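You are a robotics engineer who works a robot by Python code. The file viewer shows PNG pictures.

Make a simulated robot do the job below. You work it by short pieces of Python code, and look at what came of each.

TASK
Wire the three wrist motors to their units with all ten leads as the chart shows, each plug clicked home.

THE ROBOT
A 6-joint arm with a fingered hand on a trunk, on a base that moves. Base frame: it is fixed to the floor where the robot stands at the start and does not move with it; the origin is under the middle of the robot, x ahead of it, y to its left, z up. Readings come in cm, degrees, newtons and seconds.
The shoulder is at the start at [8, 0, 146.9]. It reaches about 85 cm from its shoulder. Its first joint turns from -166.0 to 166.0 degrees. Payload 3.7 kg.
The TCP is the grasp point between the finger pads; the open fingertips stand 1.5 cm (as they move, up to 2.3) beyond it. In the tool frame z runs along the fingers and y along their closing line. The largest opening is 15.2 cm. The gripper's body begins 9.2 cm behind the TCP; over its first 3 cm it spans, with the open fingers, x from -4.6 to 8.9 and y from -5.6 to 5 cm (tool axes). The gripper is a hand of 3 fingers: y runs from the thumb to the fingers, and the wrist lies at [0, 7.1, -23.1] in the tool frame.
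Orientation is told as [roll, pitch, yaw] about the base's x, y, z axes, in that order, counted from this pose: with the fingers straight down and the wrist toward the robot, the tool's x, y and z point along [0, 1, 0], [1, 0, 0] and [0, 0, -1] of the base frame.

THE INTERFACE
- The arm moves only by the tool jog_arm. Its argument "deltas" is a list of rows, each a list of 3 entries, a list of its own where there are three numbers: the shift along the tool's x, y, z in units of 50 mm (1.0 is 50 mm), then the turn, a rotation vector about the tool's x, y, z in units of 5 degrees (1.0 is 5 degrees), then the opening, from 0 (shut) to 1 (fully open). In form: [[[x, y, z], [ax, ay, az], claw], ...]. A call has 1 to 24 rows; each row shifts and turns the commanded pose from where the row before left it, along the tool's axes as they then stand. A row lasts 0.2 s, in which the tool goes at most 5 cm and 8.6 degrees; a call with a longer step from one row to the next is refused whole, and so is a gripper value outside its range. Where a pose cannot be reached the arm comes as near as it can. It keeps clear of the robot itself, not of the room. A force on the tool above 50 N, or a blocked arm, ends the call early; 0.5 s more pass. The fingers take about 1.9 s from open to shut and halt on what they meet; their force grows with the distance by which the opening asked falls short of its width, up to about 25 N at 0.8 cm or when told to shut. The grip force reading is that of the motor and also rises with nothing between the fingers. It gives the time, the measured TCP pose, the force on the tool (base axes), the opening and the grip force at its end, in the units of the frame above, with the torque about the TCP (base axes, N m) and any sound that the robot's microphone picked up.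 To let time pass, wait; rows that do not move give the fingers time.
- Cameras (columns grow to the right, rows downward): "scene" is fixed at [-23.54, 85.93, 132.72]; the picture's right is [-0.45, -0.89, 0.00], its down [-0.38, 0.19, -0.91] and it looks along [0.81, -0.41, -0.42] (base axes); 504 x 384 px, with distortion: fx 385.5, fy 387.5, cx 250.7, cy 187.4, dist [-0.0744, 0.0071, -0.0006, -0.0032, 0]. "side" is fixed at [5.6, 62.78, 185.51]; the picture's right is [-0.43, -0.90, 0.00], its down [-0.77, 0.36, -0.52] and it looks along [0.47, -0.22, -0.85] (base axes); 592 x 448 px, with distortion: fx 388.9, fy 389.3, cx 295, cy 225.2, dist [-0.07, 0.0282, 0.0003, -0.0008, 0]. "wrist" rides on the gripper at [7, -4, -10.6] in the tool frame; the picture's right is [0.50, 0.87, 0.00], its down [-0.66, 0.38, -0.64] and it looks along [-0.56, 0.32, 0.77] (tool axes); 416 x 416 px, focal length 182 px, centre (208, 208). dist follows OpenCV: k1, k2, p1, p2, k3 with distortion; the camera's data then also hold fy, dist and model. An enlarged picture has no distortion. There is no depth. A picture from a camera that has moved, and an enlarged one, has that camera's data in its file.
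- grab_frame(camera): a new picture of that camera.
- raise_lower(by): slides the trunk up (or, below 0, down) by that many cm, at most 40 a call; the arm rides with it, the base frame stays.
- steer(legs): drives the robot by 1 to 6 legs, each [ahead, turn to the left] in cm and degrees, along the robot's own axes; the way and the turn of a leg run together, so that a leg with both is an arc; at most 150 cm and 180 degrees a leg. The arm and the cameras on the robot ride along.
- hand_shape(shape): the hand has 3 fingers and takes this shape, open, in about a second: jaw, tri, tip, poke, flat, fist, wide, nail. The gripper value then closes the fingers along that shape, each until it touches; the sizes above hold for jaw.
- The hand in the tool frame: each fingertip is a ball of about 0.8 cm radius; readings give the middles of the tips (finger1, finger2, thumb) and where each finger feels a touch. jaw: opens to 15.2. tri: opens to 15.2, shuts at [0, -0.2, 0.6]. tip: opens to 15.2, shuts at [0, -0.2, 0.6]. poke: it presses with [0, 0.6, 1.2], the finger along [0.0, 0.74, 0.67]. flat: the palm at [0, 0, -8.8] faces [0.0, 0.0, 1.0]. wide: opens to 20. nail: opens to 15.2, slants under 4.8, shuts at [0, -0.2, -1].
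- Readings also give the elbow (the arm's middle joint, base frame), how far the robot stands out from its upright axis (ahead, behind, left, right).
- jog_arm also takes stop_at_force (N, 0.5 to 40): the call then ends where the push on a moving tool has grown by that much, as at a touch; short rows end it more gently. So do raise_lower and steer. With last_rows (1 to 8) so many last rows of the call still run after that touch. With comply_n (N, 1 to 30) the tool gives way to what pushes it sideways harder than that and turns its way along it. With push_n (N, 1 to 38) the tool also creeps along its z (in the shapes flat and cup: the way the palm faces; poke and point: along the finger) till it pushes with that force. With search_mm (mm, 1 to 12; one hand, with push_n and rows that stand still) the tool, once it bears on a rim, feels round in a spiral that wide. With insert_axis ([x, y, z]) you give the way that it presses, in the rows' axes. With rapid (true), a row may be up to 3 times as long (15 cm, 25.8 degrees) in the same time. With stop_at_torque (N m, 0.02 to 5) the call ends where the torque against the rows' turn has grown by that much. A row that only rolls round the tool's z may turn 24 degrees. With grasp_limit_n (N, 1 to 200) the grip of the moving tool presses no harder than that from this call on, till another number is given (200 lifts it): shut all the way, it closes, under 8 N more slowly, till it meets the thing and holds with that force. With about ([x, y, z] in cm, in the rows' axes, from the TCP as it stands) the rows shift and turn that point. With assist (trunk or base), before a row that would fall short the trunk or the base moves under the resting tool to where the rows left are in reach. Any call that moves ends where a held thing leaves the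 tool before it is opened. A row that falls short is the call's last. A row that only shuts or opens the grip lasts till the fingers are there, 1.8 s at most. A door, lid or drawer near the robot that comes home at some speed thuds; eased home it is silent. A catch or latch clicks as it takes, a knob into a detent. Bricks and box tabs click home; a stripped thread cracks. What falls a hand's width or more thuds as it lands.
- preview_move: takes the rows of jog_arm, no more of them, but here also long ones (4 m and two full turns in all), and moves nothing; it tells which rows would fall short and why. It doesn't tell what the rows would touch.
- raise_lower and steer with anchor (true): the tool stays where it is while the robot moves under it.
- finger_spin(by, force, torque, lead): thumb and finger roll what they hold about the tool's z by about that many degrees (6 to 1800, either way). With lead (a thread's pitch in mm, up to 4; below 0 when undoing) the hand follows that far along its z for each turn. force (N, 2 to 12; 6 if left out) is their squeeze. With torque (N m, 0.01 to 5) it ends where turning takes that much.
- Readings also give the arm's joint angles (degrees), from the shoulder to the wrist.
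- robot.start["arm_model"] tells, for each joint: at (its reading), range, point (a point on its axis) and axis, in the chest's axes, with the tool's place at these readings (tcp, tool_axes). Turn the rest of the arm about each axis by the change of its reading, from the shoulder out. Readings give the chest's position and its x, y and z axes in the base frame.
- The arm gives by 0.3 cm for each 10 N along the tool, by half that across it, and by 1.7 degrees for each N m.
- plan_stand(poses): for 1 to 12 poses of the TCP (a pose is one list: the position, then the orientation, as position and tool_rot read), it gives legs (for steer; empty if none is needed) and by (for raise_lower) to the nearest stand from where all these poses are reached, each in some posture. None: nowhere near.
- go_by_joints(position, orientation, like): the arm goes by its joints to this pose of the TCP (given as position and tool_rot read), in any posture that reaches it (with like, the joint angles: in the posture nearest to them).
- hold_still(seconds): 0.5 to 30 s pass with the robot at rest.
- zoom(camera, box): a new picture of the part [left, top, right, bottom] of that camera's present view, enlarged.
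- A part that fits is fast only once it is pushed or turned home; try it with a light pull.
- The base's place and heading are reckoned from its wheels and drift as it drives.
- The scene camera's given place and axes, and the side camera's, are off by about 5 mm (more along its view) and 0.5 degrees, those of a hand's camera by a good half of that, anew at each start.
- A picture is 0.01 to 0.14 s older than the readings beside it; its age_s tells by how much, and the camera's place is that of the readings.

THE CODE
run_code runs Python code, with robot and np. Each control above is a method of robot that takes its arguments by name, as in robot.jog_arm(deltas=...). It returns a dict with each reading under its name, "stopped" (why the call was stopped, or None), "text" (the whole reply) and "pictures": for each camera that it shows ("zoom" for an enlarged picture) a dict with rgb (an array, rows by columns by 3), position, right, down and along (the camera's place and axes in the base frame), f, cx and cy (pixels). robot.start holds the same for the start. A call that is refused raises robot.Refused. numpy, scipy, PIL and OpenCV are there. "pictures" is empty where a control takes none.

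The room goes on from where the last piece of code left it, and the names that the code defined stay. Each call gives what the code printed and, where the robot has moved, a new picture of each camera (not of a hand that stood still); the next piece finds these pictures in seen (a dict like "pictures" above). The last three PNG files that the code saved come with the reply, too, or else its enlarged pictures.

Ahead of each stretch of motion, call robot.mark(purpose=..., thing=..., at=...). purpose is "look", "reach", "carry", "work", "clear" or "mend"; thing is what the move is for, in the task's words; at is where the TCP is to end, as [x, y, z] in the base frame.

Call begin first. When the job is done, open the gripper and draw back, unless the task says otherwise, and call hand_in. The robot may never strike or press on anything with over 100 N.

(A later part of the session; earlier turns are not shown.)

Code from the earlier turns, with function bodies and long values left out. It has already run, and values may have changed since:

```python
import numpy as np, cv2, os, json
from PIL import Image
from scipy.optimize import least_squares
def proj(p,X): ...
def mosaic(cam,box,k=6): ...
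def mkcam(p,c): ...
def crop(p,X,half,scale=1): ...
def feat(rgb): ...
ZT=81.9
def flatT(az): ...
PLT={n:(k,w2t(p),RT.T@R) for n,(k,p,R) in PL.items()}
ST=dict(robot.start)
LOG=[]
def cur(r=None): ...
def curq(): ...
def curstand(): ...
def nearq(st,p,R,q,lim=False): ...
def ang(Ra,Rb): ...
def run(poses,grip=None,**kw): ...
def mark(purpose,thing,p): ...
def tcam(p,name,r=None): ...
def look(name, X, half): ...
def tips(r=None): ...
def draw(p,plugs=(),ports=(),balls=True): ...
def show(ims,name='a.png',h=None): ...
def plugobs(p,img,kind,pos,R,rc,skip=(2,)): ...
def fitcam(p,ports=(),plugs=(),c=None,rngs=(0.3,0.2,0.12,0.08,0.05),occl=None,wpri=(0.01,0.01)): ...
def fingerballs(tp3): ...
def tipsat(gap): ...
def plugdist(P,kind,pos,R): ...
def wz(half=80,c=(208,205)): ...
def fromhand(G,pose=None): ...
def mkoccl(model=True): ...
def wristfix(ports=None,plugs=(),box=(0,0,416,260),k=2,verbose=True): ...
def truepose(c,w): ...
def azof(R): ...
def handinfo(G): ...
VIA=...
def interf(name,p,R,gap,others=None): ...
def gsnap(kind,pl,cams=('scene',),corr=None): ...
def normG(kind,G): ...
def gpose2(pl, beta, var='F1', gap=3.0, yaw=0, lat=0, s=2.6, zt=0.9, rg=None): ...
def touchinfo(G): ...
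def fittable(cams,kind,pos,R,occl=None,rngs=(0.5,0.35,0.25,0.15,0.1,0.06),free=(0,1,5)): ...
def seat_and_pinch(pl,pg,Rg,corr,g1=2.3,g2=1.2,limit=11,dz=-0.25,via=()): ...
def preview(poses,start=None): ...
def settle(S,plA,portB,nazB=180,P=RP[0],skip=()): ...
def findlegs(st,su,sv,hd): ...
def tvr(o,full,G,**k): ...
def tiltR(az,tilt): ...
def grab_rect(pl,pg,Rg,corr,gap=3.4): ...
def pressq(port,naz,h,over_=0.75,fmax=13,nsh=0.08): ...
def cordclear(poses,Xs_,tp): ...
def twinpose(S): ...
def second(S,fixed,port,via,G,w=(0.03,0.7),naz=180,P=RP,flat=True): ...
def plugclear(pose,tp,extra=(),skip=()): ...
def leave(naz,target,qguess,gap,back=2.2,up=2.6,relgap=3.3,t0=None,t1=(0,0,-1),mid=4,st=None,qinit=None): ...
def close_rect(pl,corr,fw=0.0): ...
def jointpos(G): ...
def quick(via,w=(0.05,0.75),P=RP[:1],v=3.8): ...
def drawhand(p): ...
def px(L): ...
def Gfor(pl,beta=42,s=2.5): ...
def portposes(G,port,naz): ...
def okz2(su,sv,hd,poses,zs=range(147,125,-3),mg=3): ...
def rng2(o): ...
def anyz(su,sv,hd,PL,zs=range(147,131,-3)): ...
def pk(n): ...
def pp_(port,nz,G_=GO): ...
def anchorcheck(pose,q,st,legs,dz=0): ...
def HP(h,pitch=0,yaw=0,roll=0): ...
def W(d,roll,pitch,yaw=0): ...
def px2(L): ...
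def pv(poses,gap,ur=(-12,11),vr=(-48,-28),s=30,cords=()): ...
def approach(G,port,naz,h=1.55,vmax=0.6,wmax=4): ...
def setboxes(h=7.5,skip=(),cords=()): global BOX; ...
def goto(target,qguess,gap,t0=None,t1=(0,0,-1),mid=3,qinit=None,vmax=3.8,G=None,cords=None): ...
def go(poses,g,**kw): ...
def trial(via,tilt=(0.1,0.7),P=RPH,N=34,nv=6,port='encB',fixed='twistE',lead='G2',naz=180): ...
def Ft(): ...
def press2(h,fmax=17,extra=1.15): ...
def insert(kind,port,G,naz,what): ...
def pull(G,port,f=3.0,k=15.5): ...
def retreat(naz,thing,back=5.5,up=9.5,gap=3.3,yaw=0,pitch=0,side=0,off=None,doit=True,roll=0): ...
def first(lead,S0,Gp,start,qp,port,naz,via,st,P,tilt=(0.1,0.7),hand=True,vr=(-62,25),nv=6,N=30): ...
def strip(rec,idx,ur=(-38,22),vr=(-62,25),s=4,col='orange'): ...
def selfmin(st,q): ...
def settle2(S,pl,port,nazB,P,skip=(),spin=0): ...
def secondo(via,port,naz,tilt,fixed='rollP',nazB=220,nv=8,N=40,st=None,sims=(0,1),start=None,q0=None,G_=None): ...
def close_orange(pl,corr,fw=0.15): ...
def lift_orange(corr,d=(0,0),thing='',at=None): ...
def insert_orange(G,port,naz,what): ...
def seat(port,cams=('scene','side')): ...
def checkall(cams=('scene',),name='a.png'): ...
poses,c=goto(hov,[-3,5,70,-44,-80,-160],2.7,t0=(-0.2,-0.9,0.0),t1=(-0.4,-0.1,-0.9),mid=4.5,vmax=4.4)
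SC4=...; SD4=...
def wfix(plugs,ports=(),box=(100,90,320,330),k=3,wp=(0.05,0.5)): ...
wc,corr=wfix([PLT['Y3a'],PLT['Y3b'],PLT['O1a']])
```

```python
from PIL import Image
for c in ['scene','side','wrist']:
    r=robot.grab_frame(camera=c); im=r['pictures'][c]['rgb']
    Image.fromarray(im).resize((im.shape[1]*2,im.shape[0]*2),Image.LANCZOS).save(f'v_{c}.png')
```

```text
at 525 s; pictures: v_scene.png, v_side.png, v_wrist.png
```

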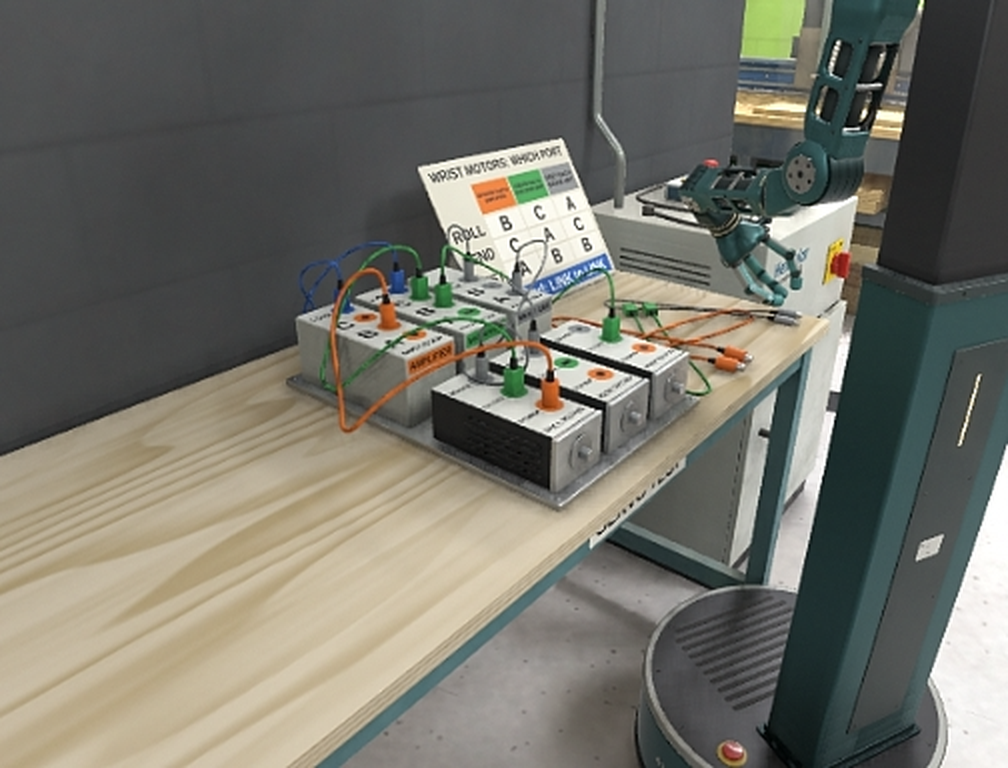

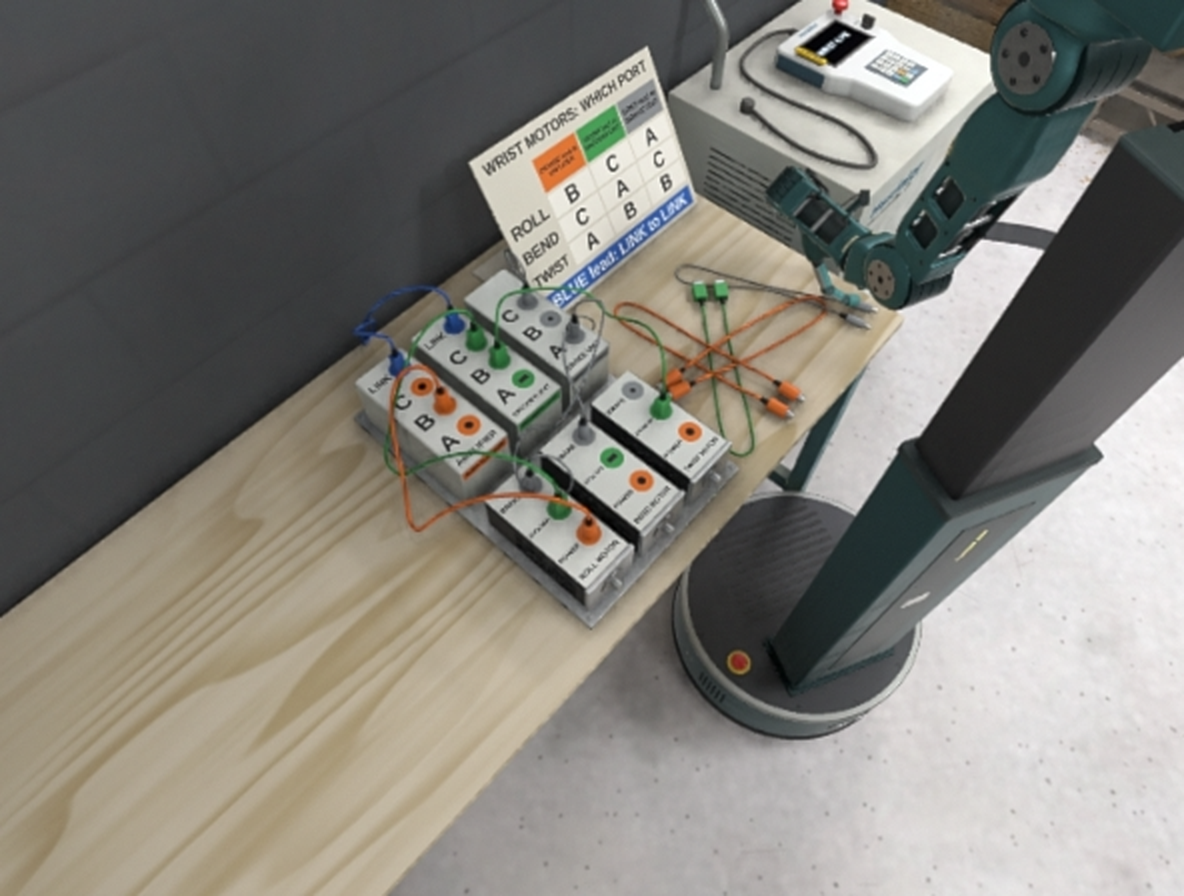

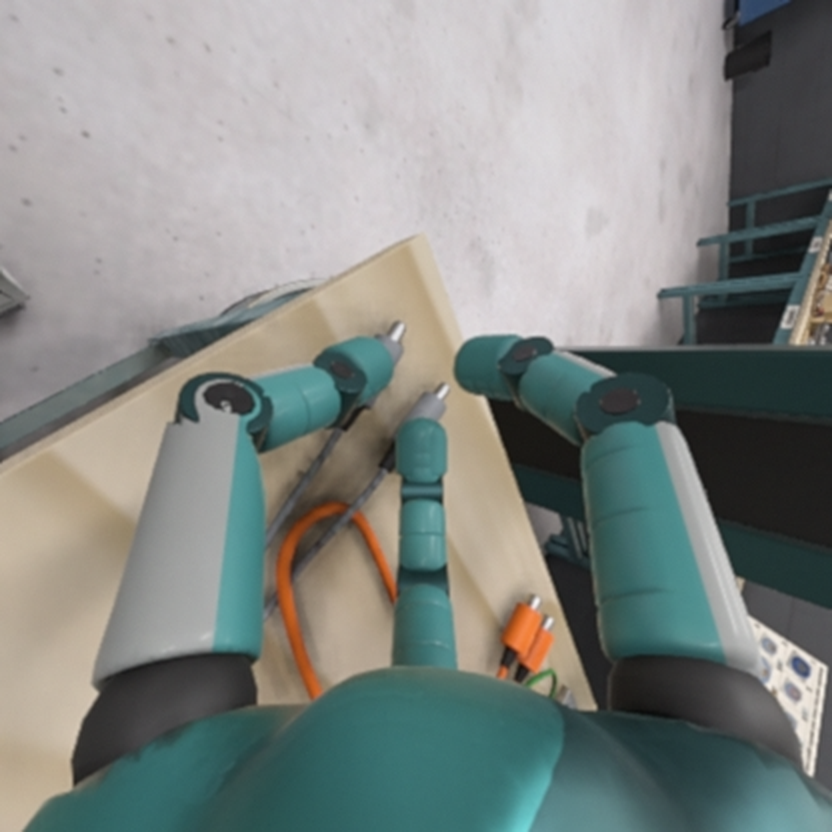

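```python
raw=mosaic('wrist',[100,110,330,350],k=3); w=tcam(raw,'wrist')
pls=[PLT[k] for k in('Y3a','Y3b','O1a','O1b')]
def fitxy(w,plugs,c0,rngs=(0.4,0.3,0.2,0.12,0.08,0.05),zw=3):
    img=feat(w['rgb']); c=np.r_[c0,0,0,0.]; oc=mkoccl()
    for rc in rngs:
        q=mkcam(w,c); O=[]
        for pl in plugs: O+=plugobs(q,img,*pl,rc)
        X,T,N,Wt=[np.concatenate([o[i] for o in O]) for i in range(4)]
        ok=~oc(q,X); X,T,N,Wt=X[ok],T[ok],N[ok],Wt[ok]
        f=least_squares(lambda c:np.r_[((proj(mkcam(w,c),X)-T)*N).sum(1)*Wt,(c[:2]-c0[:2])*0.05,c[2]*zw,c[3:]*1.5],c,loss='soft_l1',f_scale=max(0.02,rc*0.3)); c=f.x
    wc=mkcam(w,c); corr=truepose(c,wc)[0]-cur()[0]; print(c.round(2),'res %.3f'%np.median(np.abs(f.fun)),len(X),'corr',corr.round(2)); return wc,corr
wc,corr=fitxy(w,pls[:2],np.array([-0.37,-0.15,0]))
wc2,corr2=fitxy(w,pls[:3],np.array([-0.37,-0.15,0]))
im=draw(wc,pls,[],False); Image.fromarray(im).resize((900,int(900*im.shape[0]/im.shape[1]))).save('a.png')
X=cur()[0]+[-2,0,-2]
V={cm:look(cm,X,7) for cm in('scene','side')}
show([draw(crop(v,X,110,2.5),pls[:2],[],True) for v in V.values()],'b.png')
```

```text
[-0.44 -0.25  0.06  0.01  0.   -0.  ] res 0.018 104 corr [-0.44 -0.25  0.06]
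[-0.49 -0.24  0.   -0.09  0.   -0.13] res 0.016 225 corr [-0.47 -0.24 -0.01]
at 525 s; pictures: a.png, b.png
```

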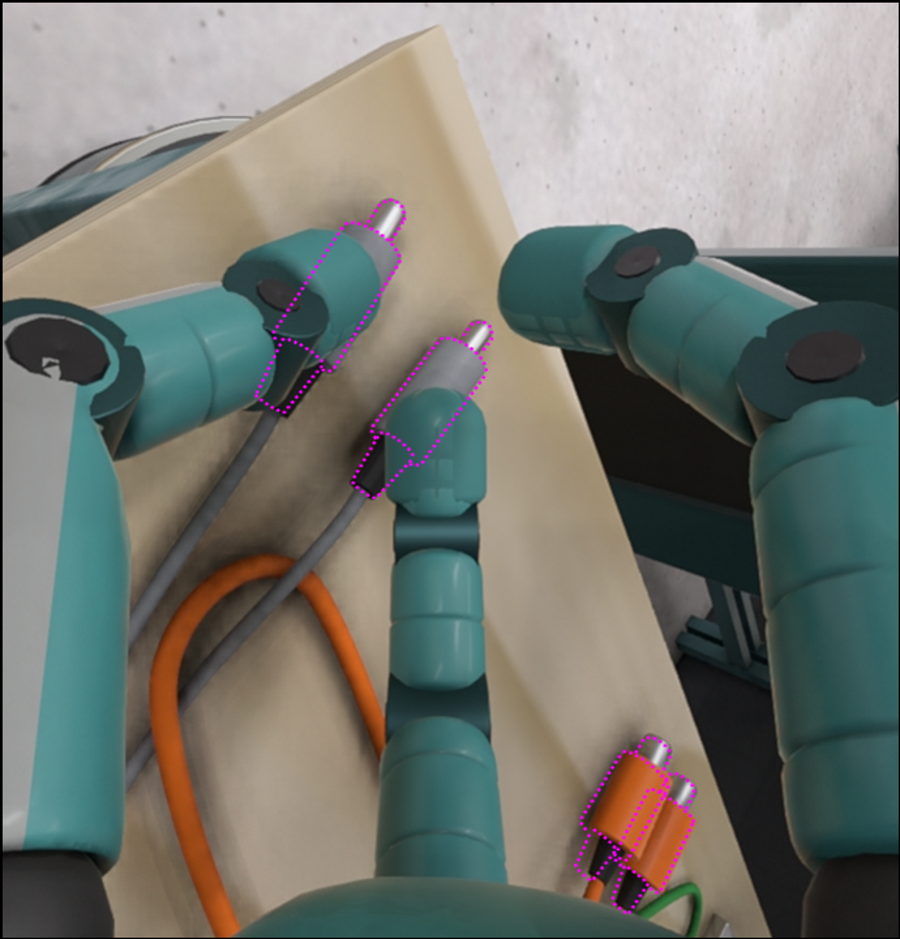

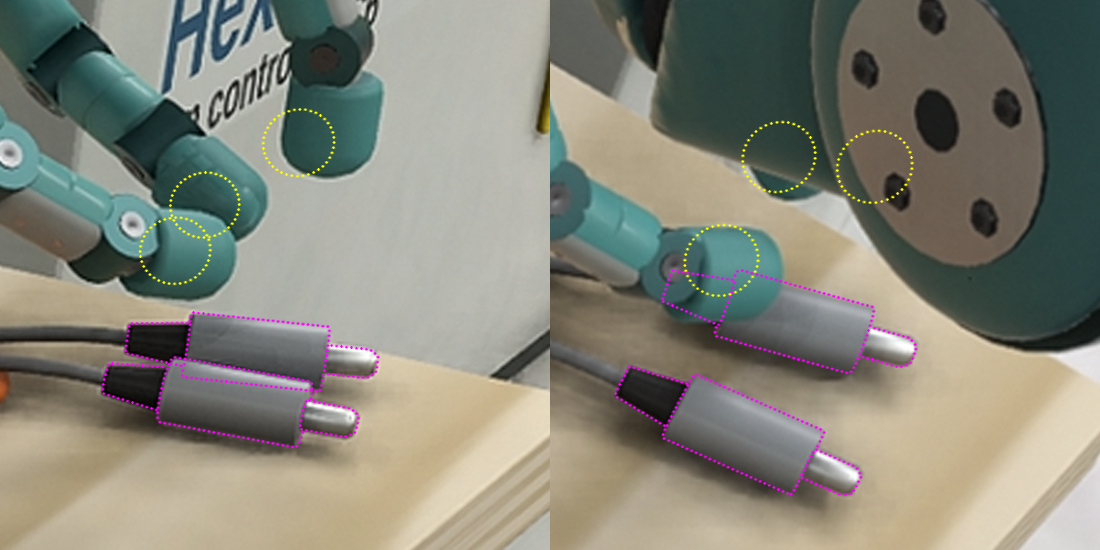

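```python
corr=np.array([-0.46,-0.24,0.0])
pl=PLT['Y3b']; plf=(pl[0],np.r_[pl[1][:2],ZT+0.78],flatT(azof(pl[2])))
print('cur tips',(tips()+corr).round(2))
for beta in(40,44):
  for yaw in(-12,-9,-5,0,5,9):
    for gap in(2.7,2.3):
        pg_,Rg_=gpose2(plf,beta,gap=gap,s=2.4,yaw=yaw)
        q=nearq(curstand(),pg_-corr,Rg_,curq())
        print(beta,yaw,gap,interf('Y3b',pg_,Rg_,gap),None if q is None else q.round(), (tipsat(gap)@Rg_.T+pg_)[1:].round(1).tolist(), round(ang(Rg_,cur()[1]),1))
```

```text
cur tips [[-27.74 -56.62  88.04]
 [-26.   -54.3   85.53]
 [-25.27 -57.96  85.54]]
40 -12 2.7 {'Y3a': [-0.25, -0.71], 'Y3b': [0.14, 0.49]} [  -3.    6.   68.  -43.  -80. -157.] [[-26.4, -54.3, 82.8], [-25.8, -58.1, 82.8]] 2.4
40 -12 2.3 {'Y3a': [-0.13, -0.64], 'Y3b': [-0.01, 0.34]} [  -3.    6.   68.  -43.  -79. -157.] [[-26.4, -54.5, 82.8], [-25.9, -57.9, 82.8]] 2.4
40 -9 2.7 {'Y3a': [-0.34, -0.83], 'Y3b': [0.18, 0.53]} [  -4.    4.   70.  -43.  -78. -159.] [[-26.5, -54.3, 82.8], [-25.7, -58.0, 82.8]] 1.2
40 -9 2.3 {'Y3a': [-0.24, -0.76], 'Y3b': [0.02, 0.38]} [  -4.    4.   70.  -43.  -78. -159.] [[-26.5, -54.5, 82.8], [-25.8, -57.9, 82.8]] 1.2
40 -5 2.7 {'Y3a': [-0.48, -0.92], 'Y3b': [0.23, 0.59]} [  -6.    2.   72.  -44.  -77. -161.] [[-26.6, -54.4, 82.8], [-25.6, -58.0, 82.8]] 4.8
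40 -5 2.3 {'Y3a': [-0.42, -0.85], 'Y3b': [0.06, 0.43]} [  -6.    3.   72.  -44.  -77. -161.] [[-26.6, -54.5, 82.8], [-25.7, -57.8, 82.8]] 4.8
40 0 2.7 {'Y3a': [-0.72, -0.97], 'Y3b': [0.27, 0.66]} [  -7.    0.   75.  -44.  -75. -164.] [[-26.8, -54.4, 82.8], [-25.4, -57.9, 82.8]] 9.8
40 0 2.3 {'Y3a': [-0.62, -0.93], 'Y3b': [0.1, 0.5]} [  -7.    0.   74.  -44.  -75. -164.] [[-26.8, -54.6, 82.8], [-25.6, -57.8, 82.8]] 9.8
40 5 2.7 {'Y3a': [-0.87, -0.99], 'Y3b': [0.23, 0.59]} [  -8.   -2.   77.  -44.  -73. -167.] [[-26.9, -54.4, 82.8], [-25.3, -57.8, 82.8]] 14.8
40 5 2.3 {'Y3a': [-0.75, -0.97], 'Y3b': [0.06, 0.43]} [  -8.   -2.   77.  -44.  -72. -167.] [[-26.9, -54.6, 82.8], [-25.4, -57.7, 82.8]] 14.8
40 9 2.7 {'Y3a': [-0.98, -0.99], 'Y3b': [0.18, 0.53]} [  -9.   -4.   79.  -44.  -71. -169.] [[-27.1, -54.5, 82.8], [-25.2, -57.8, 82.8]] 18.8
40 9 2.3 {'Y3a': [-0.98, -0.99], 'Y3b': [0.02, 0.38]} [  -9.   -4.   79.  -44.  -70. -169.] [[-27.0, -54.7, 82.8], [-25.3, -57.7, 82.8]] 18.8
44 -12 2.7 {'Y3a': [-0.24, -0.63], 'Y3b': [0.14, 0.49]} [  -2.    3.   74.  -41.  -78. -158.] [[-26.4, -54.3, 82.8], [-25.8, -58.1, 82.8]] 3.8
44 -12 2.3 {'Y3a': [-0.12, -0.56], 'Y3b': [-0.01, 0.34]} [  -2.    3.   74.  -41.  -78. -158.] [[-26.4, -54.5, 82.8], [-25.9, -57.9, 82.8]] 3.8
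44 -9 2.7 {'Y3a': [-0.33, -0.73], 'Y3b': [0.18, 0.53]} [  -3.    2.   76.  -41.  -77. -160.] [[-26.5, -54.3, 82.8], [-25.7, -58.0, 82.8]] 3.2
44 -9 2.3 {'Y3a': [-0.23, -0.66], 'Y3b': [0.02, 0.38]} [  -3.    2.   75.  -41.  -77. -160.] [[-26.5, -54.5, 82.8], [-25.8, -57.9, 82.8]] 3.2
44 -5 2.7 {'Y3a': [-0.47, -0.8], 'Y3b': [0.23, 0.59]} [  -4.   -0.   77.  -41.  -75. -162.] [[-26.6, -54.3, 82.8], [-25.6, -58.0, 82.8]] 5.7
44 -5 2.3 {'Y3a': [-0.41, -0.74], 'Y3b': [0.06, 0.43]} [  -4.   -0.   77.  -41.  -75. -162.] [[-26.6, -54.5, 82.8], [-25.7, -57.8, 82.8]] 5.7
44 0 2.7 {'Y3a': [-0.7, -0.84], 'Y3b': [0.27, 0.66]} [  -5.   -2.   80.  -41.  -73. -165.] [[-26.8, -54.4, 82.8], [-25.4, -57.9, 82.8]] 10.2
44 0 2.3 {'Y3a': [-0.6, -0.8], 'Y3b': [0.1, 0.5]} [  -5.   -2.   80.  -41.  -73. -165.] [[-26.8, -54.6, 82.8], [-25.6, -57.8, 82.8]] 10.2
44 5 2.7 {'Y3a': [-0.84, -0.86], 'Y3b': [0.23, 0.59]} [  -6.   -4.   82.  -41.  -70. -169.] [[-26.9, -54.4, 82.8], [-25.3, -57.8, 82.8]] 15.1
44 5 2.3 {'Y3a': [-0.76, -0.84], 'Y3b': [0.06, 0.43]} [  -6.   -4.   82.  -41.  -70. -168.] [[-26.9, -54.6, 82.8], [-25.4, -57.7, 82.8]] 15.1
44 9 2.7 {'Y3a': [-0.99, -0.86], 'Y3b': [0.18, 0.53]} [  -7.   -6.   84.  -41.  -68. -171.] [[-27.0, -54.5, 82.8], [-25.2, -57.8, 82.8]] 19.0
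44 9 2.3 {'Y3a': [-0.98, -0.85], 'Y3b': [0.02, 0.38]} [  -7.   -6.   83.  -41.  -68. -171.] [[-27.0, -54.7, 82.8], [-25.3, -57.6, 82.8]] 19.0
at 525 s; pictures: none, as the robot has not moved
```

```python
def contacts(p,R,gap,pl):
    B=fingerballs(tipsat(gap)); P=B[:,:3]@R.T+p; out=[]
    D=np.array(plugdist(P,*pl)).min(0)-B[:,3]
    for i in np.where(D<0.05)[0]:
        g=np.array([(np.array(plugdist(P[i:i+1]+e*0.01,*pl)).min()-np.array(plugdist(P[i:i+1]-e*0.01,*pl)).min())/0.02 for e in np.eye(3)])
        out.append((int(i),round(float(D[i]),2),g.round(2).tolist()))
    return out
for beta,yaw,s in[(42,-9,2.4),(42,-12,2.4),(44,-10,2.2),(48,-10,2.4)]:
    pg_,Rg_=gpose2(plf,beta,gap=2.5,s=s,yaw=yaw); print(beta,yaw,s)
    for dz in(1.6,1.2,0.8,0.4,0): print('  ',dz,contacts(pg_+[0,0,dz],Rg_,2.5,PLT['Y3a']))
Image.fromarray(draw(wz(70),pls[:2],[],False)).save('a.png')
```

```text
42 -9 2.4
   1.6 []
   1.2 []
   0.8 [(13, 0.04, [0.36, -0.75, 0.56]), (16, -0.05, [0.12, -0.33, 0.94])]
   0.4 [(13, -0.16, [0.41, -0.82, 0.39]), (14, -0.13, [0.81, -0.44, 0.4]), (15, -0.23, [0.12, -0.68, 0.73]), (16, -0.41, [0.16, -0.43, 0.89])]
   0 [(12, 0.01, [0.18, -0.98, 0.08]), (13, -0.27, [0.46, -0.87, 0.17]), (14, -0.25, [0.9, -0.39, 0.2]), (15, -0.49, [0.15, -0.84, 0.52]), (16, -0.75, [0.22, -0.6, 0.77])]
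42 -12 2.4
   1.6 []
   1.2 []
   0.8 [(16, 0.01, [0.23, -0.37, 0.9])]
   0.4 [(13, -0.08, [0.51, -0.78, 0.37]), (14, -0.01, [0.15, -0.83, 0.53]), (15, -0.17, [0.12, -0.71, 0.69]), (16, -0.33, [0.3, -0.47, 0.83])]
   0 [(12, 0.03, [0.18, -0.98, 0.07]), (13, -0.19, [0.56, -0.81, 0.16]), (14, -0.18, [0.17, -0.94, 0.3]), (15, -0.41, [0.16, -0.86, 0.48]), (16, -0.64, [0.39, -0.62, 0.68])]
44 -10 2.2
   1.6 []
   1.2 []
   0.8 [(14, 0.04, [0.57, -0.53, 0.63]), (16, 0.04, [0.05, -0.37, 0.93])]
   0.4 [(13, -0.13, [0.25, -0.88, 0.4]), (14, -0.18, [0.69, -0.56, 0.46]), (15, -0.15, [0.12, -0.68, 0.72]), (16, -0.32, [0.07, -0.47, 0.88])]
   0 [(12, 0.05, [0.18, -0.98, 0.08]), (13, -0.25, [0.27, -0.95, 0.18]), (14, -0.33, [0.8, -0.55, 0.25]), (15, -0.4, [0.15, -0.84, 0.53]), (16, -0.65, [0.11, -0.64, 0.76])]
48 -10 2.4
   1.6 []
   1.2 []
   0.8 []
   0.4 [(13, -0.11, [0.44, -0.8, 0.42]), (14, -0.06, [0.78, -0.44, 0.44]), (15, -0.1, [0.11, -0.63, 0.77]), (16, -0.22, [0.15, -0.4, 0.91])]
   0 [(12, 0.02, [0.18, -0.98, 0.09]), (13, -0.23, [0.49, -0.85, 0.21]), (14, -0.19, [0.88, -0.4, 0.25]), (15, -0.38, [0.14, -0.79, 0.6]), (16, -0.57, [0.2, -0.53, 0.82])]
at 525 s; pictures: a.png
```

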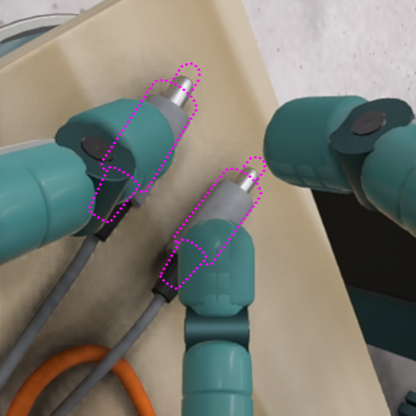

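```python
pg,Rg=gpose2(plf,44,gap=2.5,s=2.4,yaw=-10)
print(pg-corr-cur()[0])
mark('reach','first plug of the grey TWIST lead',pg-corr)
ok=seat_and_pinch(plf,pg,Rg,corr,g1=2.4,g2=1.2,limit=11,dz=-0.3,via=[pg+[0.15,0.0,1.4]])
print(ok, ST.get('touch'))
w=wz(70); show([w['rgb'],crop(look('scene',pg,6),pg+[0,0,-1],100,2.5)['rgb'],crop(look('side',pg,6),pg+[0,0,-1],100,2.5)['rgb']],h=500)
```

```text
[-0.55392826  0.02278711 -2.83302104]
t=527.4 tcp [-26.   -56.09  84.2 ] F [ 0.4 -1.   2. ] gap 2.35 ff 0.1 q [  -3    2   76  -41  -78 -160] zc 146.07 | touch: [-, [-3.72, 1.93, -0.16], -] ; joints allow a turn about the tool's z of: [70.0, -10.0] ; stopped in row 8: the force on the tool changed by as much as was asked; the commanded pose now lies on the row's line, as far along as the tool got
   left [ 0.03  0.08 -0.66] 0.43
   tips over table 1.15 [-0.03 -0.08  0.26]
   NOT DOWN
False [None, [-3.72, 1.93, -0.16], None]
at 527 s; pictures: scene, wrist, side, a.png
```

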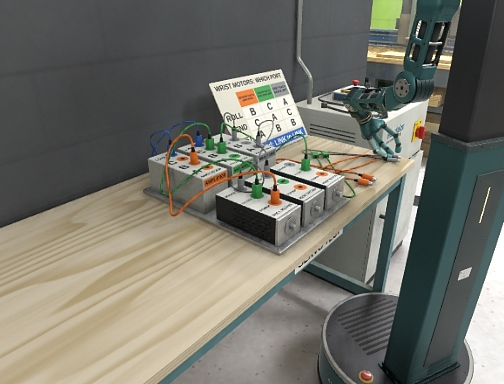

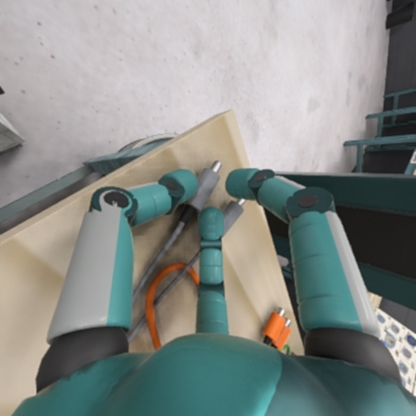

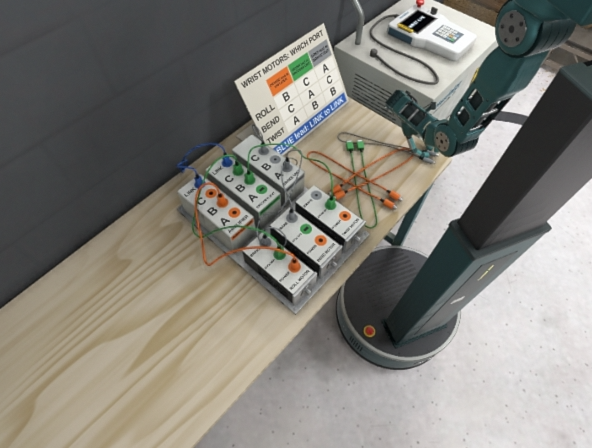

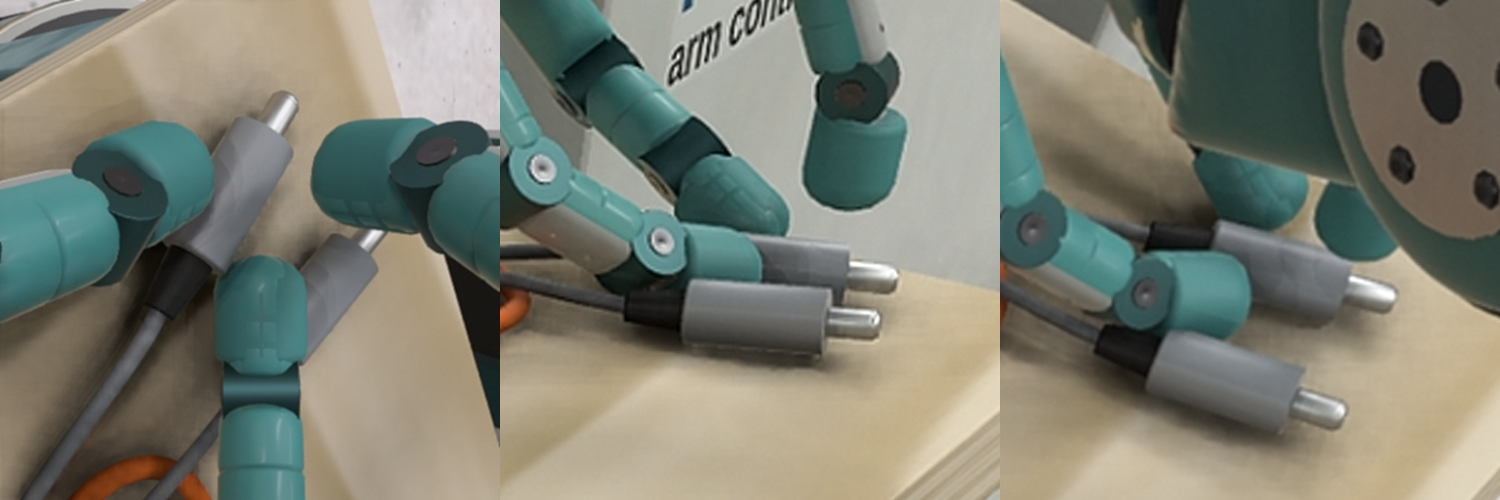

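```python
p,R=cur(); tg=pg-corr
poses=[(p+[0,0.12,-0.08],Rg),(p+[0,0.25,-0.18],Rg),(p+[0,0.25,-0.3],Rg),(tg+[0,0.05,-0.15],Rg),(tg+[0,0,-0.28],Rg),(tg+[0,0,-0.4],Rg)]
r=run(poses,stop_at_force=3.5); print('tips over table',((tips()+corr)[1:,2]-ZT).round(2),(cur()[0]-tg).round(2),ST.get('touch'))
w=wz(70); show([w['rgb'],crop(look('scene',pg,6),pg+[0,0,-1],100,2.5)['rgb'],crop(look('side',pg,6),pg+[0,0,-1],100,2.5)['rgb']],h=500)
```

```text
t=529.2 tcp [-25.91 -56.07  83.84] F [0.5 0.4 0.4] gap 2.45 ff 0.0 q [  -3    2   74  -42  -77 -158] zc 146.07 | touch: [-, [-2.01, 0.56, 1.54], [-0.58, -2.07, 1.6]] ; joints allow a turn about the tool's z of: [70.0, -10.0] ; stopped in row 6: the force on the tool changed by as much as was asked; the commanded pose now lies on the row's line, as far along as the tool got
   left [-0.06  0.06 -0.3 ] 0.63
tips over table [0.73 0.75] [ 0.06 -0.06 -0.1 ] [None, [-2.01, 0.56, 1.54], [-0.58, -2.07, 1.6]]
at 529 s; pictures: scene, wrist, side, a.png
```

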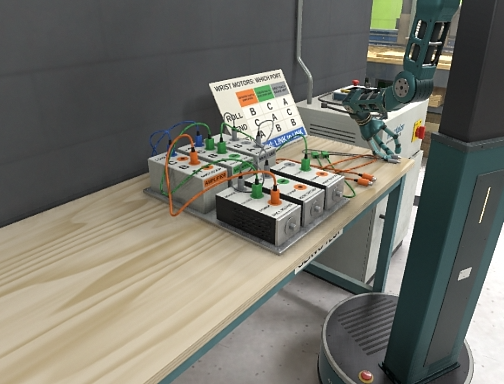

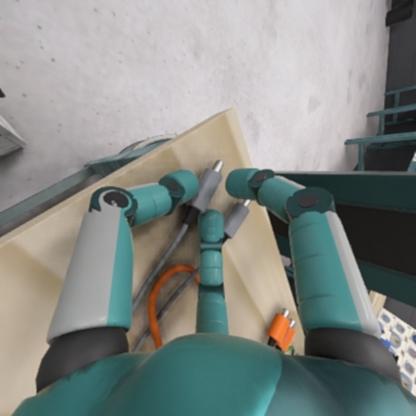

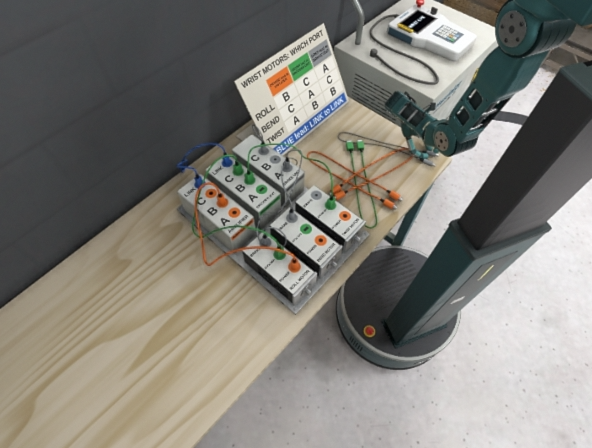

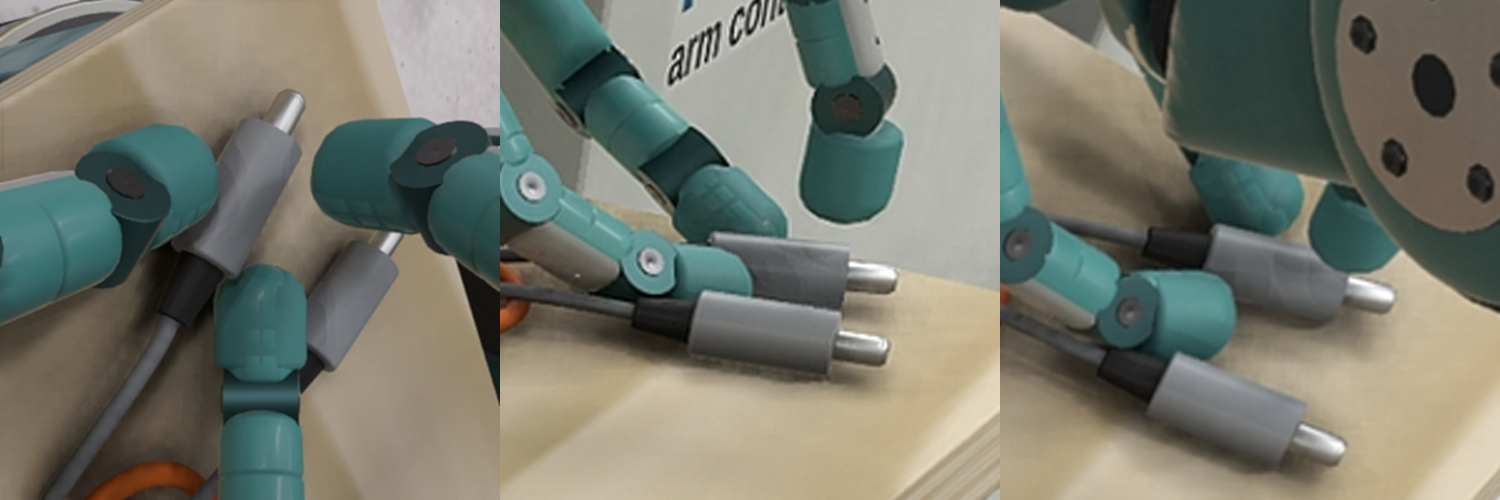

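```python
p,R=cur(); dz=-0.3
r=run([(p+[0,0,dz/2],R)]+[(p+[0,0,dz],R)]*4,grip=1.2/15.2,grasp_limit_n=11); print(r['fingertips'],ST.get('touch'))
w=wz(70); show([w['rgb'],crop(look('scene',pg,6),pg+[0,0,-1],100,2.5)['rgb'],crop(look('side',pg,6),pg+[0,0,-1],100,2.5)['rgb']],h=500)
```

```text
t=531.3 tcp [-25.81 -56.04  83.63] F [0.7 0.1 3.7] gap 1.78 ff 11.0 q [  -3    2   74  -42  -77 -158] zc 146.08 | mean force: [0.66, -0.74, 4.46] ; touch: [[0.38, 0.13, 0.98], [-1.11, 0.24, 0.55], [-0.15, -1.02, 0.62]] ; joints allow a turn about the tool's z of: [70.0, -10.0]
   left [-0.1  -0.04 -0.09] 0.14
[[0.6, 0.3, 0.09], [-1.24, 0.79, 0.4], [0.04, -1.51, 0.52]] [[0.38, 0.13, 0.98], [-1.11, 0.24, 0.55], [-0.15, -1.02, 0.62]]
at 531 s; pictures: scene, wrist, side, a.png
```

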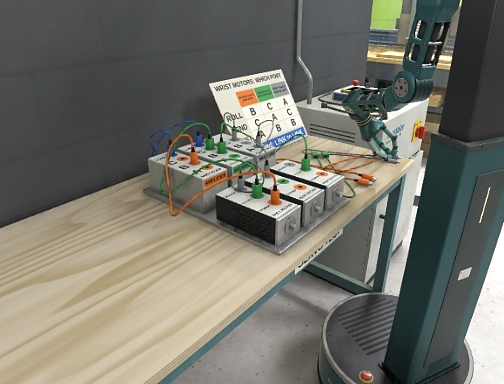

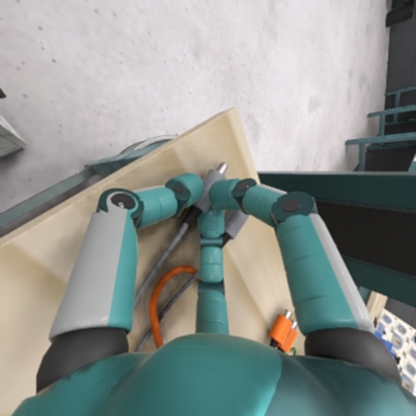

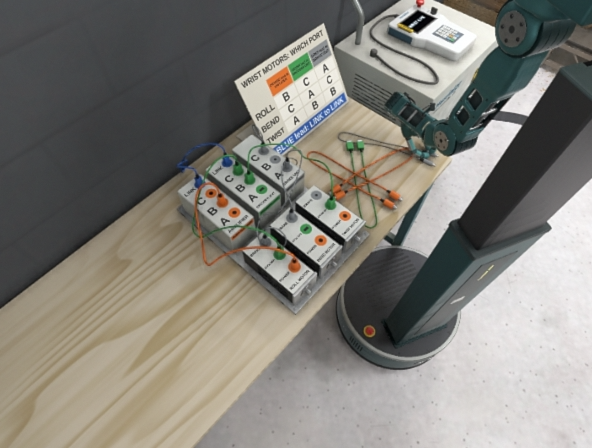

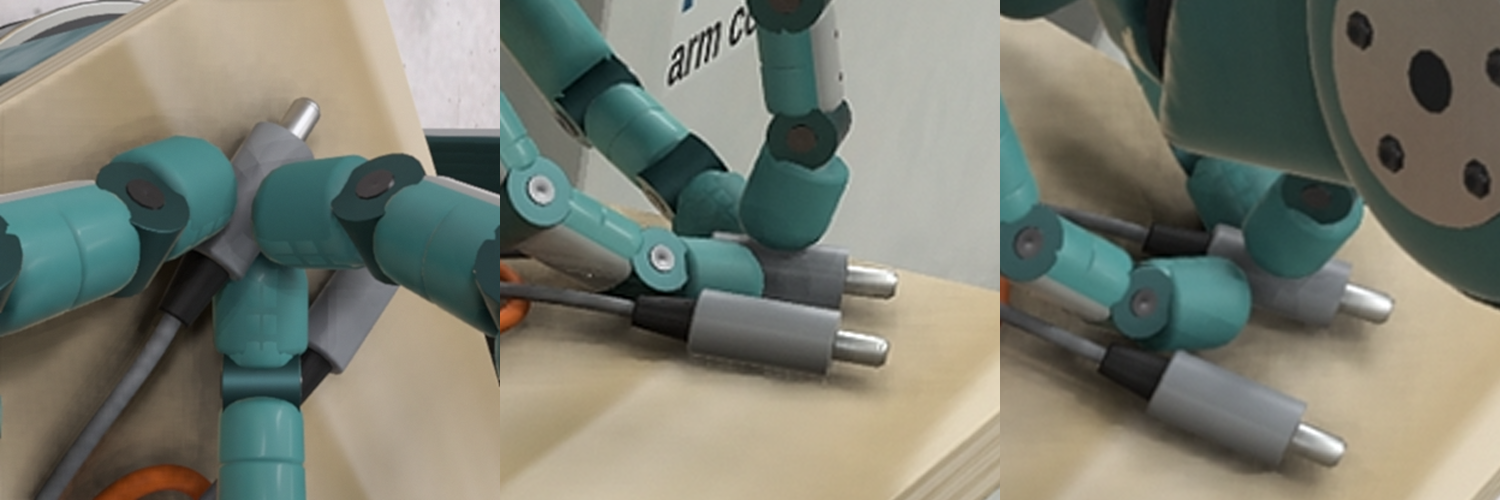

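```python
prev=None
for i,r in enumerate(LOG):
    if 'finger_gap' not in r: continue
    if 1.2<r['finger_gap']<1.95 and r['finger_force']>1.5:
        p,R=cur(r) if False else (None,None)
        print(i,round(r['time'],1),r['position'][2],r['finger_gap'],r['finger_force'],r['fingertips'],r.get('touch'))
```

```text
21 60.5 84.09 1.21 21.0 [[0.54, 0.35, 0.5], [-1.59, 0.9, 0.62], [0.0, -1.4, 0.67]] [[0.21, 0.02, 1.2], [-1.28, 0.28, 0.54], [-0.37, -0.9, 0.69]]
25 68.5 84.38 1.94 17.0 [[0.08, -0.02, -0.28], [-1.19, 0.7, 0.41], [-0.01, -1.27, 0.27]] [[-0.24, -0.29, 0.49], [-1.11, 0.03, 0.8], [-0.25, -0.92, 0.45]]
31 79.7 84.14 1.91 14.0 [[0.96, 0.46, 0.11], [-1.28, 0.67, 0.52], [-0.03, -1.54, 0.5]] [[0.51, 0.5, 1.1], [-0.96, 0.31, 0.47], [-0.31, -1.02, 0.51]]
32 81.8 86.3 1.88 10.0 [[0.53, 0.44, 0.1], [-1.28, 0.67, 0.52], [-0.03, -1.54, 0.5]] [[0.21, 0.38, 0.88], [-0.93, 0.3, 0.51], [-0.33, -1.04, 0.52]]
33 86.9 95.22 1.89 10.8 [[0.62, 0.38, 0.21], [-1.28, 0.67, 0.52], [-0.03, -1.54, 0.5]] [[0.24, 0.19, 0.82], [-0.97, 0.13, 0.5], [-0.3, -1.02, 0.5]]
34 89.3 93.43 1.9 11.3 [[0.62, 0.4, 0.18], [-1.3, 0.74, 0.45], [-0.03, -1.54, 0.5]] [[0.21, 0.3, 0.98], [-0.96, 0.25, 0.5], [-0.29, -0.97, 0.5]]
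35 91.0 92.88 1.91 13.6 [[0.6, 0.24, -0.02], [-1.3, 0.74, 0.45], [0.04, -1.55, 0.45]] [[0.19, 0.3, 0.93], [-1.02, 0.3, 0.4], [-0.25, -0.96, 0.35]]
37 94.2 92.53 1.85 11.2 [[0.54, 0.22, 0.26], [-1.29, 0.73, 0.56], [-0.04, -1.5, 0.49]] [[0.16, 0.26, 0.85], [-1.03, 0.3, 0.46], [-0.3, -0.98, 0.47]]
43 108.6 84.85 1.65 3.6 [[0.76, 0.49, 0.31], [-1.16, 0.72, 0.58], [-0.01, -1.58, 0.55]] [None, [-1.1, 0.13, 0.82], [-0.43, -0.95, 0.61]]
44 109.9 84.84 1.83 3.2 [[1.09, 0.58, 0.44], [-1.18, 0.71, 0.51], [-0.01, -1.58, 0.55]] [None, [-1.21, 0.03, 0.67], [-0.54, -1.15, 0.54]]
46 113.9 83.85 1.82 8.8 [[0.69, 0.33, 0.19], [-1.21, 0.78, 0.52], [-0.02, -1.5, 0.51]] [[0.4, -0.02, 0.97], [-0.96, 0.3, 0.45], [-0.4, -1.22, 0.86]]
47 115.6 85.08 1.7 4.9 [[0.6, 0.38, 0.26], [-1.42, 0.87, 0.59], [0.01, -1.55, 0.47]] [None, [-0.97, 0.31, 0.6], [-0.34, -1.13, 0.49]]
48 120.7 98.07 1.55 4.5 [[0.57, 0.22, 0.22], [-1.42, 0.87, 0.59], [0.01, -1.48, 0.52]] [None, [-1.08, 0.36, 0.62], [-0.3, -1.03, 0.52]]
49 122.2 101.08 1.63 5.9 [[0.58, 0.27, 0.22], [-1.42, 0.87, 0.59], [0.01, -1.48, 0.52]] [None, [-1.08, 0.35, 0.58], [-0.27, -0.97, 0.59]]
50 123.7 97.18 1.62 6.2 [[0.58, 0.27, 0.22], [-1.42, 0.87, 0.59], [0.01, -1.48, 0.52]] [None, [-1.15, 0.27, 0.57], [-0.3, -0.99, 0.39]]
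51 125.4 96.5 1.69 12.6 [[0.4, 0.15, 0.04], [-1.28, 0.77, 0.5], [0.01, -1.48, 0.52]] [[-0.26, -0.25, 0.55], [-1.1, 0.25, 0.5], [-0.36, -0.97, 0.54]]
54 132.4 97.14 1.89 13.7 [[0.97, 0.63, 0.34], [-1.01, 0.61, 0.36], [0.05, -1.48, 0.53]] [[0.54, 0.14, 0.54], [-0.69, 0.43, 0.3], [0.05, -1.01, 0.36]]
55 133.9 97.48 1.76 13.8 [[0.96, 0.41, 0.4], [-1.01, 0.61, 0.36], [0.05, -1.48, 0.53]] [[0.65, 0.1, 0.62], [-0.7, 0.32, 0.41], [0.09, -0.96, 0.38]]
56 135.6 97.02 1.8 13.8 [[0.93, 0.5, 0.34], [-1.01, 0.61, 0.36], [0.05, -1.48, 0.53]] [[0.51, 0.17, 0.59], [-0.67, 0.37, 0.34], [-0.02, -1.0, 0.39]]
57 137.9 96.06 1.92 21.8 [[0.89, 0.44, 0.23], [-1.01, 0.61, 0.36], [0.01, -1.56, 0.35]] [[0.59, 0.2, 0.74], [-0.72, 0.31, 0.32], [-0.02, -0.94, 0.4]]
58 139.4 96.11 1.91 21.7 [[0.89, 0.44, 0.23], [-1.01, 0.61, 0.36], [0.01, -1.56, 0.35]] [[0.69, 0.26, 0.59], [-0.71, 0.32, 0.24], [-0.02, -1.03, 0.42]]
59 140.7 96.21 1.88 22.3 [[0.92, 0.5, 0.45], [-1.01, 0.61, 0.36], [0.01, -1.56, 0.35]] [[0.62, 0.22, 0.54], [-0.66, 0.24, 0.37], [-0.03, -0.93, 0.37]]
71 168.1 94.34 1.89 4.8 [[0.89, 0.48, 0.24], [-1.42, 0.78, 0.49], [-0.01, -1.6, 0.53]] [None, [-1.05, 0.23, 0.44], [-0.35, -0.99, 0.49]]
72 170.1 93.53 1.65 7.3 [[0.48, 0.34, 0.1], [-1.31, 0.83, 0.51], [-0.03, -1.48, 0.49]] [None, [-1.04, 0.25, 0.51], [-0.25, -1.07, 0.6]]
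86 198.8 84.61 1.69 5.6 [[0.62, 0.34, 0.19], [-0.98, 0.57, 0.34], [-0.04, -1.35, 0.36]] [None, [-1.15, -0.03, 1.06], [-0.52, -1.32, 1.29]]
87 201.2 84.69 1.6 8.8 [[0.59, 0.43, 0.19], [-0.95, 0.45, 0.33], [-0.04, -1.35, 0.36]] [None, [-0.79, -0.07, 1.07], [-0.56, -1.35, 1.39]]
91 209.1 83.89 1.59 10.9 [[0.48, 0.34, 0.1], [-1.35, 0.79, 0.4], [-0.04, -1.42, 0.53]] [[0.27, 0.01, 0.97], [-1.09, 0.26, 0.57], [-0.31, -0.94, 0.65]]
92 210.2 86.12 1.69 4.9 [[0.63, 0.3, 0.17], [-1.35, 0.79, 0.4], [-0.01, -1.63, 0.61]] [None, [-1.1, 0.21, 0.49], [-0.31, -0.94, 0.62]]
93 215.5 98.41 1.27 3.0 [[0.73, 0.42, 0.37], [-1.27, 0.76, 0.76], [-0.01, -1.63, 0.61]] [None, [-1.01, 0.16, 0.66], [-0.29, -1.09, 0.67]]
94 217.0 97.05 1.29 3.5 [[0.73, 0.42, 0.37], [-1.3, 0.79, 0.66], [-0.01, -1.63, 0.61]] [None, [-1.01, 0.22, 0.61], [-0.21, -0.99, 0.68]]
95 218.8 96.39 1.32 2.9 [[0.73, 0.42, 0.37], [-1.3, 0.79, 0.66], [-0.01, -1.63, 0.61]] [None, [-1.0, 0.21, 0.52], [-0.28, -0.92, 0.63]]
98 228.0 96.79 1.33 17.0 [[1.2, 0.75, 0.71], [-1.41, 0.77, 0.64], [0.01, -1.61, 0.62]] [[0.52, 0.42, 0.75], [-0.66, 0.39, 0.59], [-0.17, -0.91, 0.57]]
99 229.9 96.24 1.34 20.0 [[1.01, 0.63, 0.53], [-1.17, 0.74, 0.54], [-0.03, -1.32, 0.46]] [[0.56, 0.39, 0.57], [-0.77, 0.55, 0.51], [-0.23, -0.95, 0.54]]
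100 230.7 95.93 1.34 19.5 [[1.01, 0.63, 0.53], [-1.17, 0.74, 0.54], [-0.03, -1.32, 0.46]] [[0.56, 0.37, 0.57], [-0.71, 0.49, 0.45], [-0.2, -0.93, 0.48]]
101 232.3 96.02 1.32 13.7 [[1.01, 0.63, 0.53], [-1.17, 0.74, 0.54], [0.01, -1.36, 0.47]] [[0.44, 0.43, 0.67], [-0.64, 0.54, 0.43], [-0.22, -0.94, 0.52]]
102 233.2 96.31 1.27 19.9 [[1.01, 0.63, 0.53], [-1.17, 0.74, 0.54], [0.01, -1.36, 0.47]] [[0.53, 0.43, 0.71], [-0.7, 0.49, 0.49], [-0.18, -0.88, 0.55]]
214 531.3 83.88 1.78 11.0 [[0.6, 0.3, 0.09], [-1.24, 0.79, 0.4], [0.04, -1.51, 0.52]] [[0.38, 0.13, 0.98], [-1.11, 0.24, 0.55], [-0.15, -1.02, 0.62]]
at 531 s; pictures: none, as the robot has not moved
```

```python
G,V=gsnap('grey',('grey',plf[1],flatT(-167)),corr=corr); G=normG('grey',(G[0]-cur()[1].T@corr,G[1])); handinfo(G); touchinfo(G)
print(G)
```

```text
  fit moved [-0.19 -0.13  0.  ] [ 0.3 -0.6  8.6] res 0.009
  tips in plug frame [[0.02, 1.5, -2.37], [-1.45, 0.5, -3.12], [1.13, 0.03, -2.97]] beta 43
  tips in plug frame [[-0.01, 1.49, -1.87], [-1.36, 0.34, -2.61], [1.26, 0.14, -2.47]] beta 43
  touches in plug frame [[-0.01, 0.68, -1.41], [-0.83, 0.1, -2.6], [0.74, 0.15, -2.36]]
(array([0.83012186, 0.29764107, 2.46881586]), array([[ 0.49946252,  0.61399787,  0.61118231],
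       [-0.86506908,  0.39159826,  0.31353834],
       [-0.04682606, -0.68531556,  0.72673922]]))
at 531 s; pictures: a.png
```

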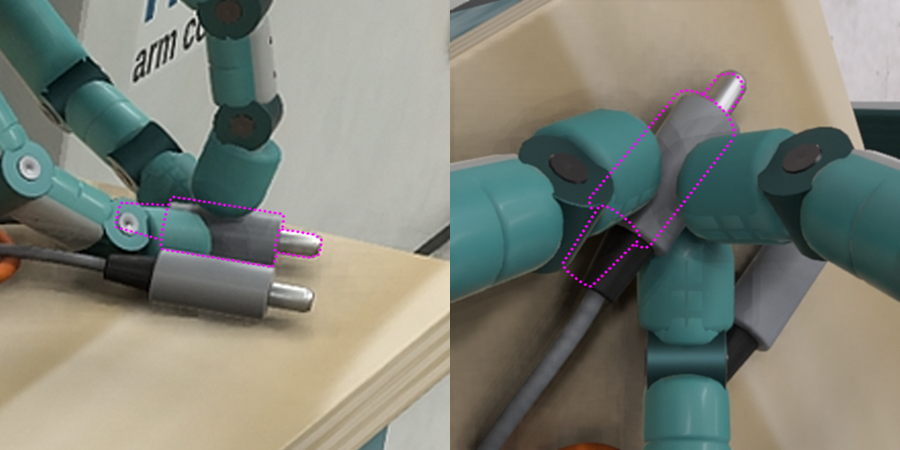

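```python
G,V=gsnap('grey',('grey',plf[1]+[-0.15,0.1,0],flatT(-158)),corr=corr); G=normG('grey',(G[0]-cur()[1].T@corr,G[1])); handinfo(G); touchinfo(G)
print(fromhand(G)[0]+corr,azof(fromhand(G)[1]))
print(VIA['Y3'],VIA['O2'])
```

```text
fit moved [-0.09 -0.11 -0.13] [ 1.6 -4.1 36. ] res 0.009
  tips in plug frame [[0.88, 1.05, -2.44], [-0.83, 0.75, -3.27], [1.24, -0.82, -2.84]] beta 42
  tips in plug frame [[0.37, 1.35, -1.93], [-1.0, 0.29, -2.76], [1.56, -0.14, -2.33]] beta 42
  touches in plug frame [[0.24, 0.57, -1.44], [-0.5, 0.0, -2.68], [1.03, -0.08, -2.27]]
[-28.60063473 -56.83477301  82.57235718] -161.34064822728115
[(-22.111111111111114, -51.666666666666664), (-19.333333333333336, -50.833333333333336), (-12.666666666666668, -49.55555555555556), (-4.333333333333332, -47.77777777777778), (1.7777777777777786, -46.833333333333336), (4.277777777777779, -47.5), (5.111111111111111, -49.166666666666664), (3.7222222222222214, -50.833333333333336), (-1.0, -51.94444444444444), (-11.0, -53.611111111111114), (-18.77777777777778, -55.0), (-21.555555555555557, -55.666666666666664)] [(-12.777777777777779, -27.77777777777778), (-13.5, -31.11111111111111), (-14.88888888888889, -37.77777777777778), (-16.38888888888889, -44.44444444444444), (-17.666666666666668, -50.0), (-19.055555555555557, -52.5), (-20.72222222222222, -52.888888888888886), (-22.388888888888886, -51.666666666666664), (-22.77777777777778, -49.44444444444444), (-22.0, -44.44444444444444), (-20.333333333333336, -37.77777777777778), (-18.111111111111114, -31.11111111111111), (-16.666666666666668, -26.666666666666668)]
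at 531 s; pictures: a.png
```

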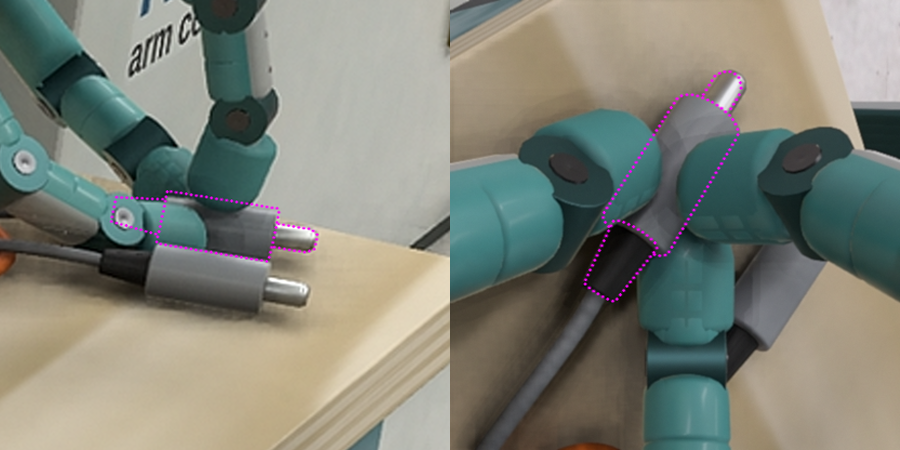

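```python
ms=tcam(mosaic('side',[290,110,460,250]),'side'); Image.fromarray(ms['rgb']).save('b.png'); print(ms['rgb'].shape)
```

```text
(845, 1022, 3)
at 531 s; pictures: b.png
```

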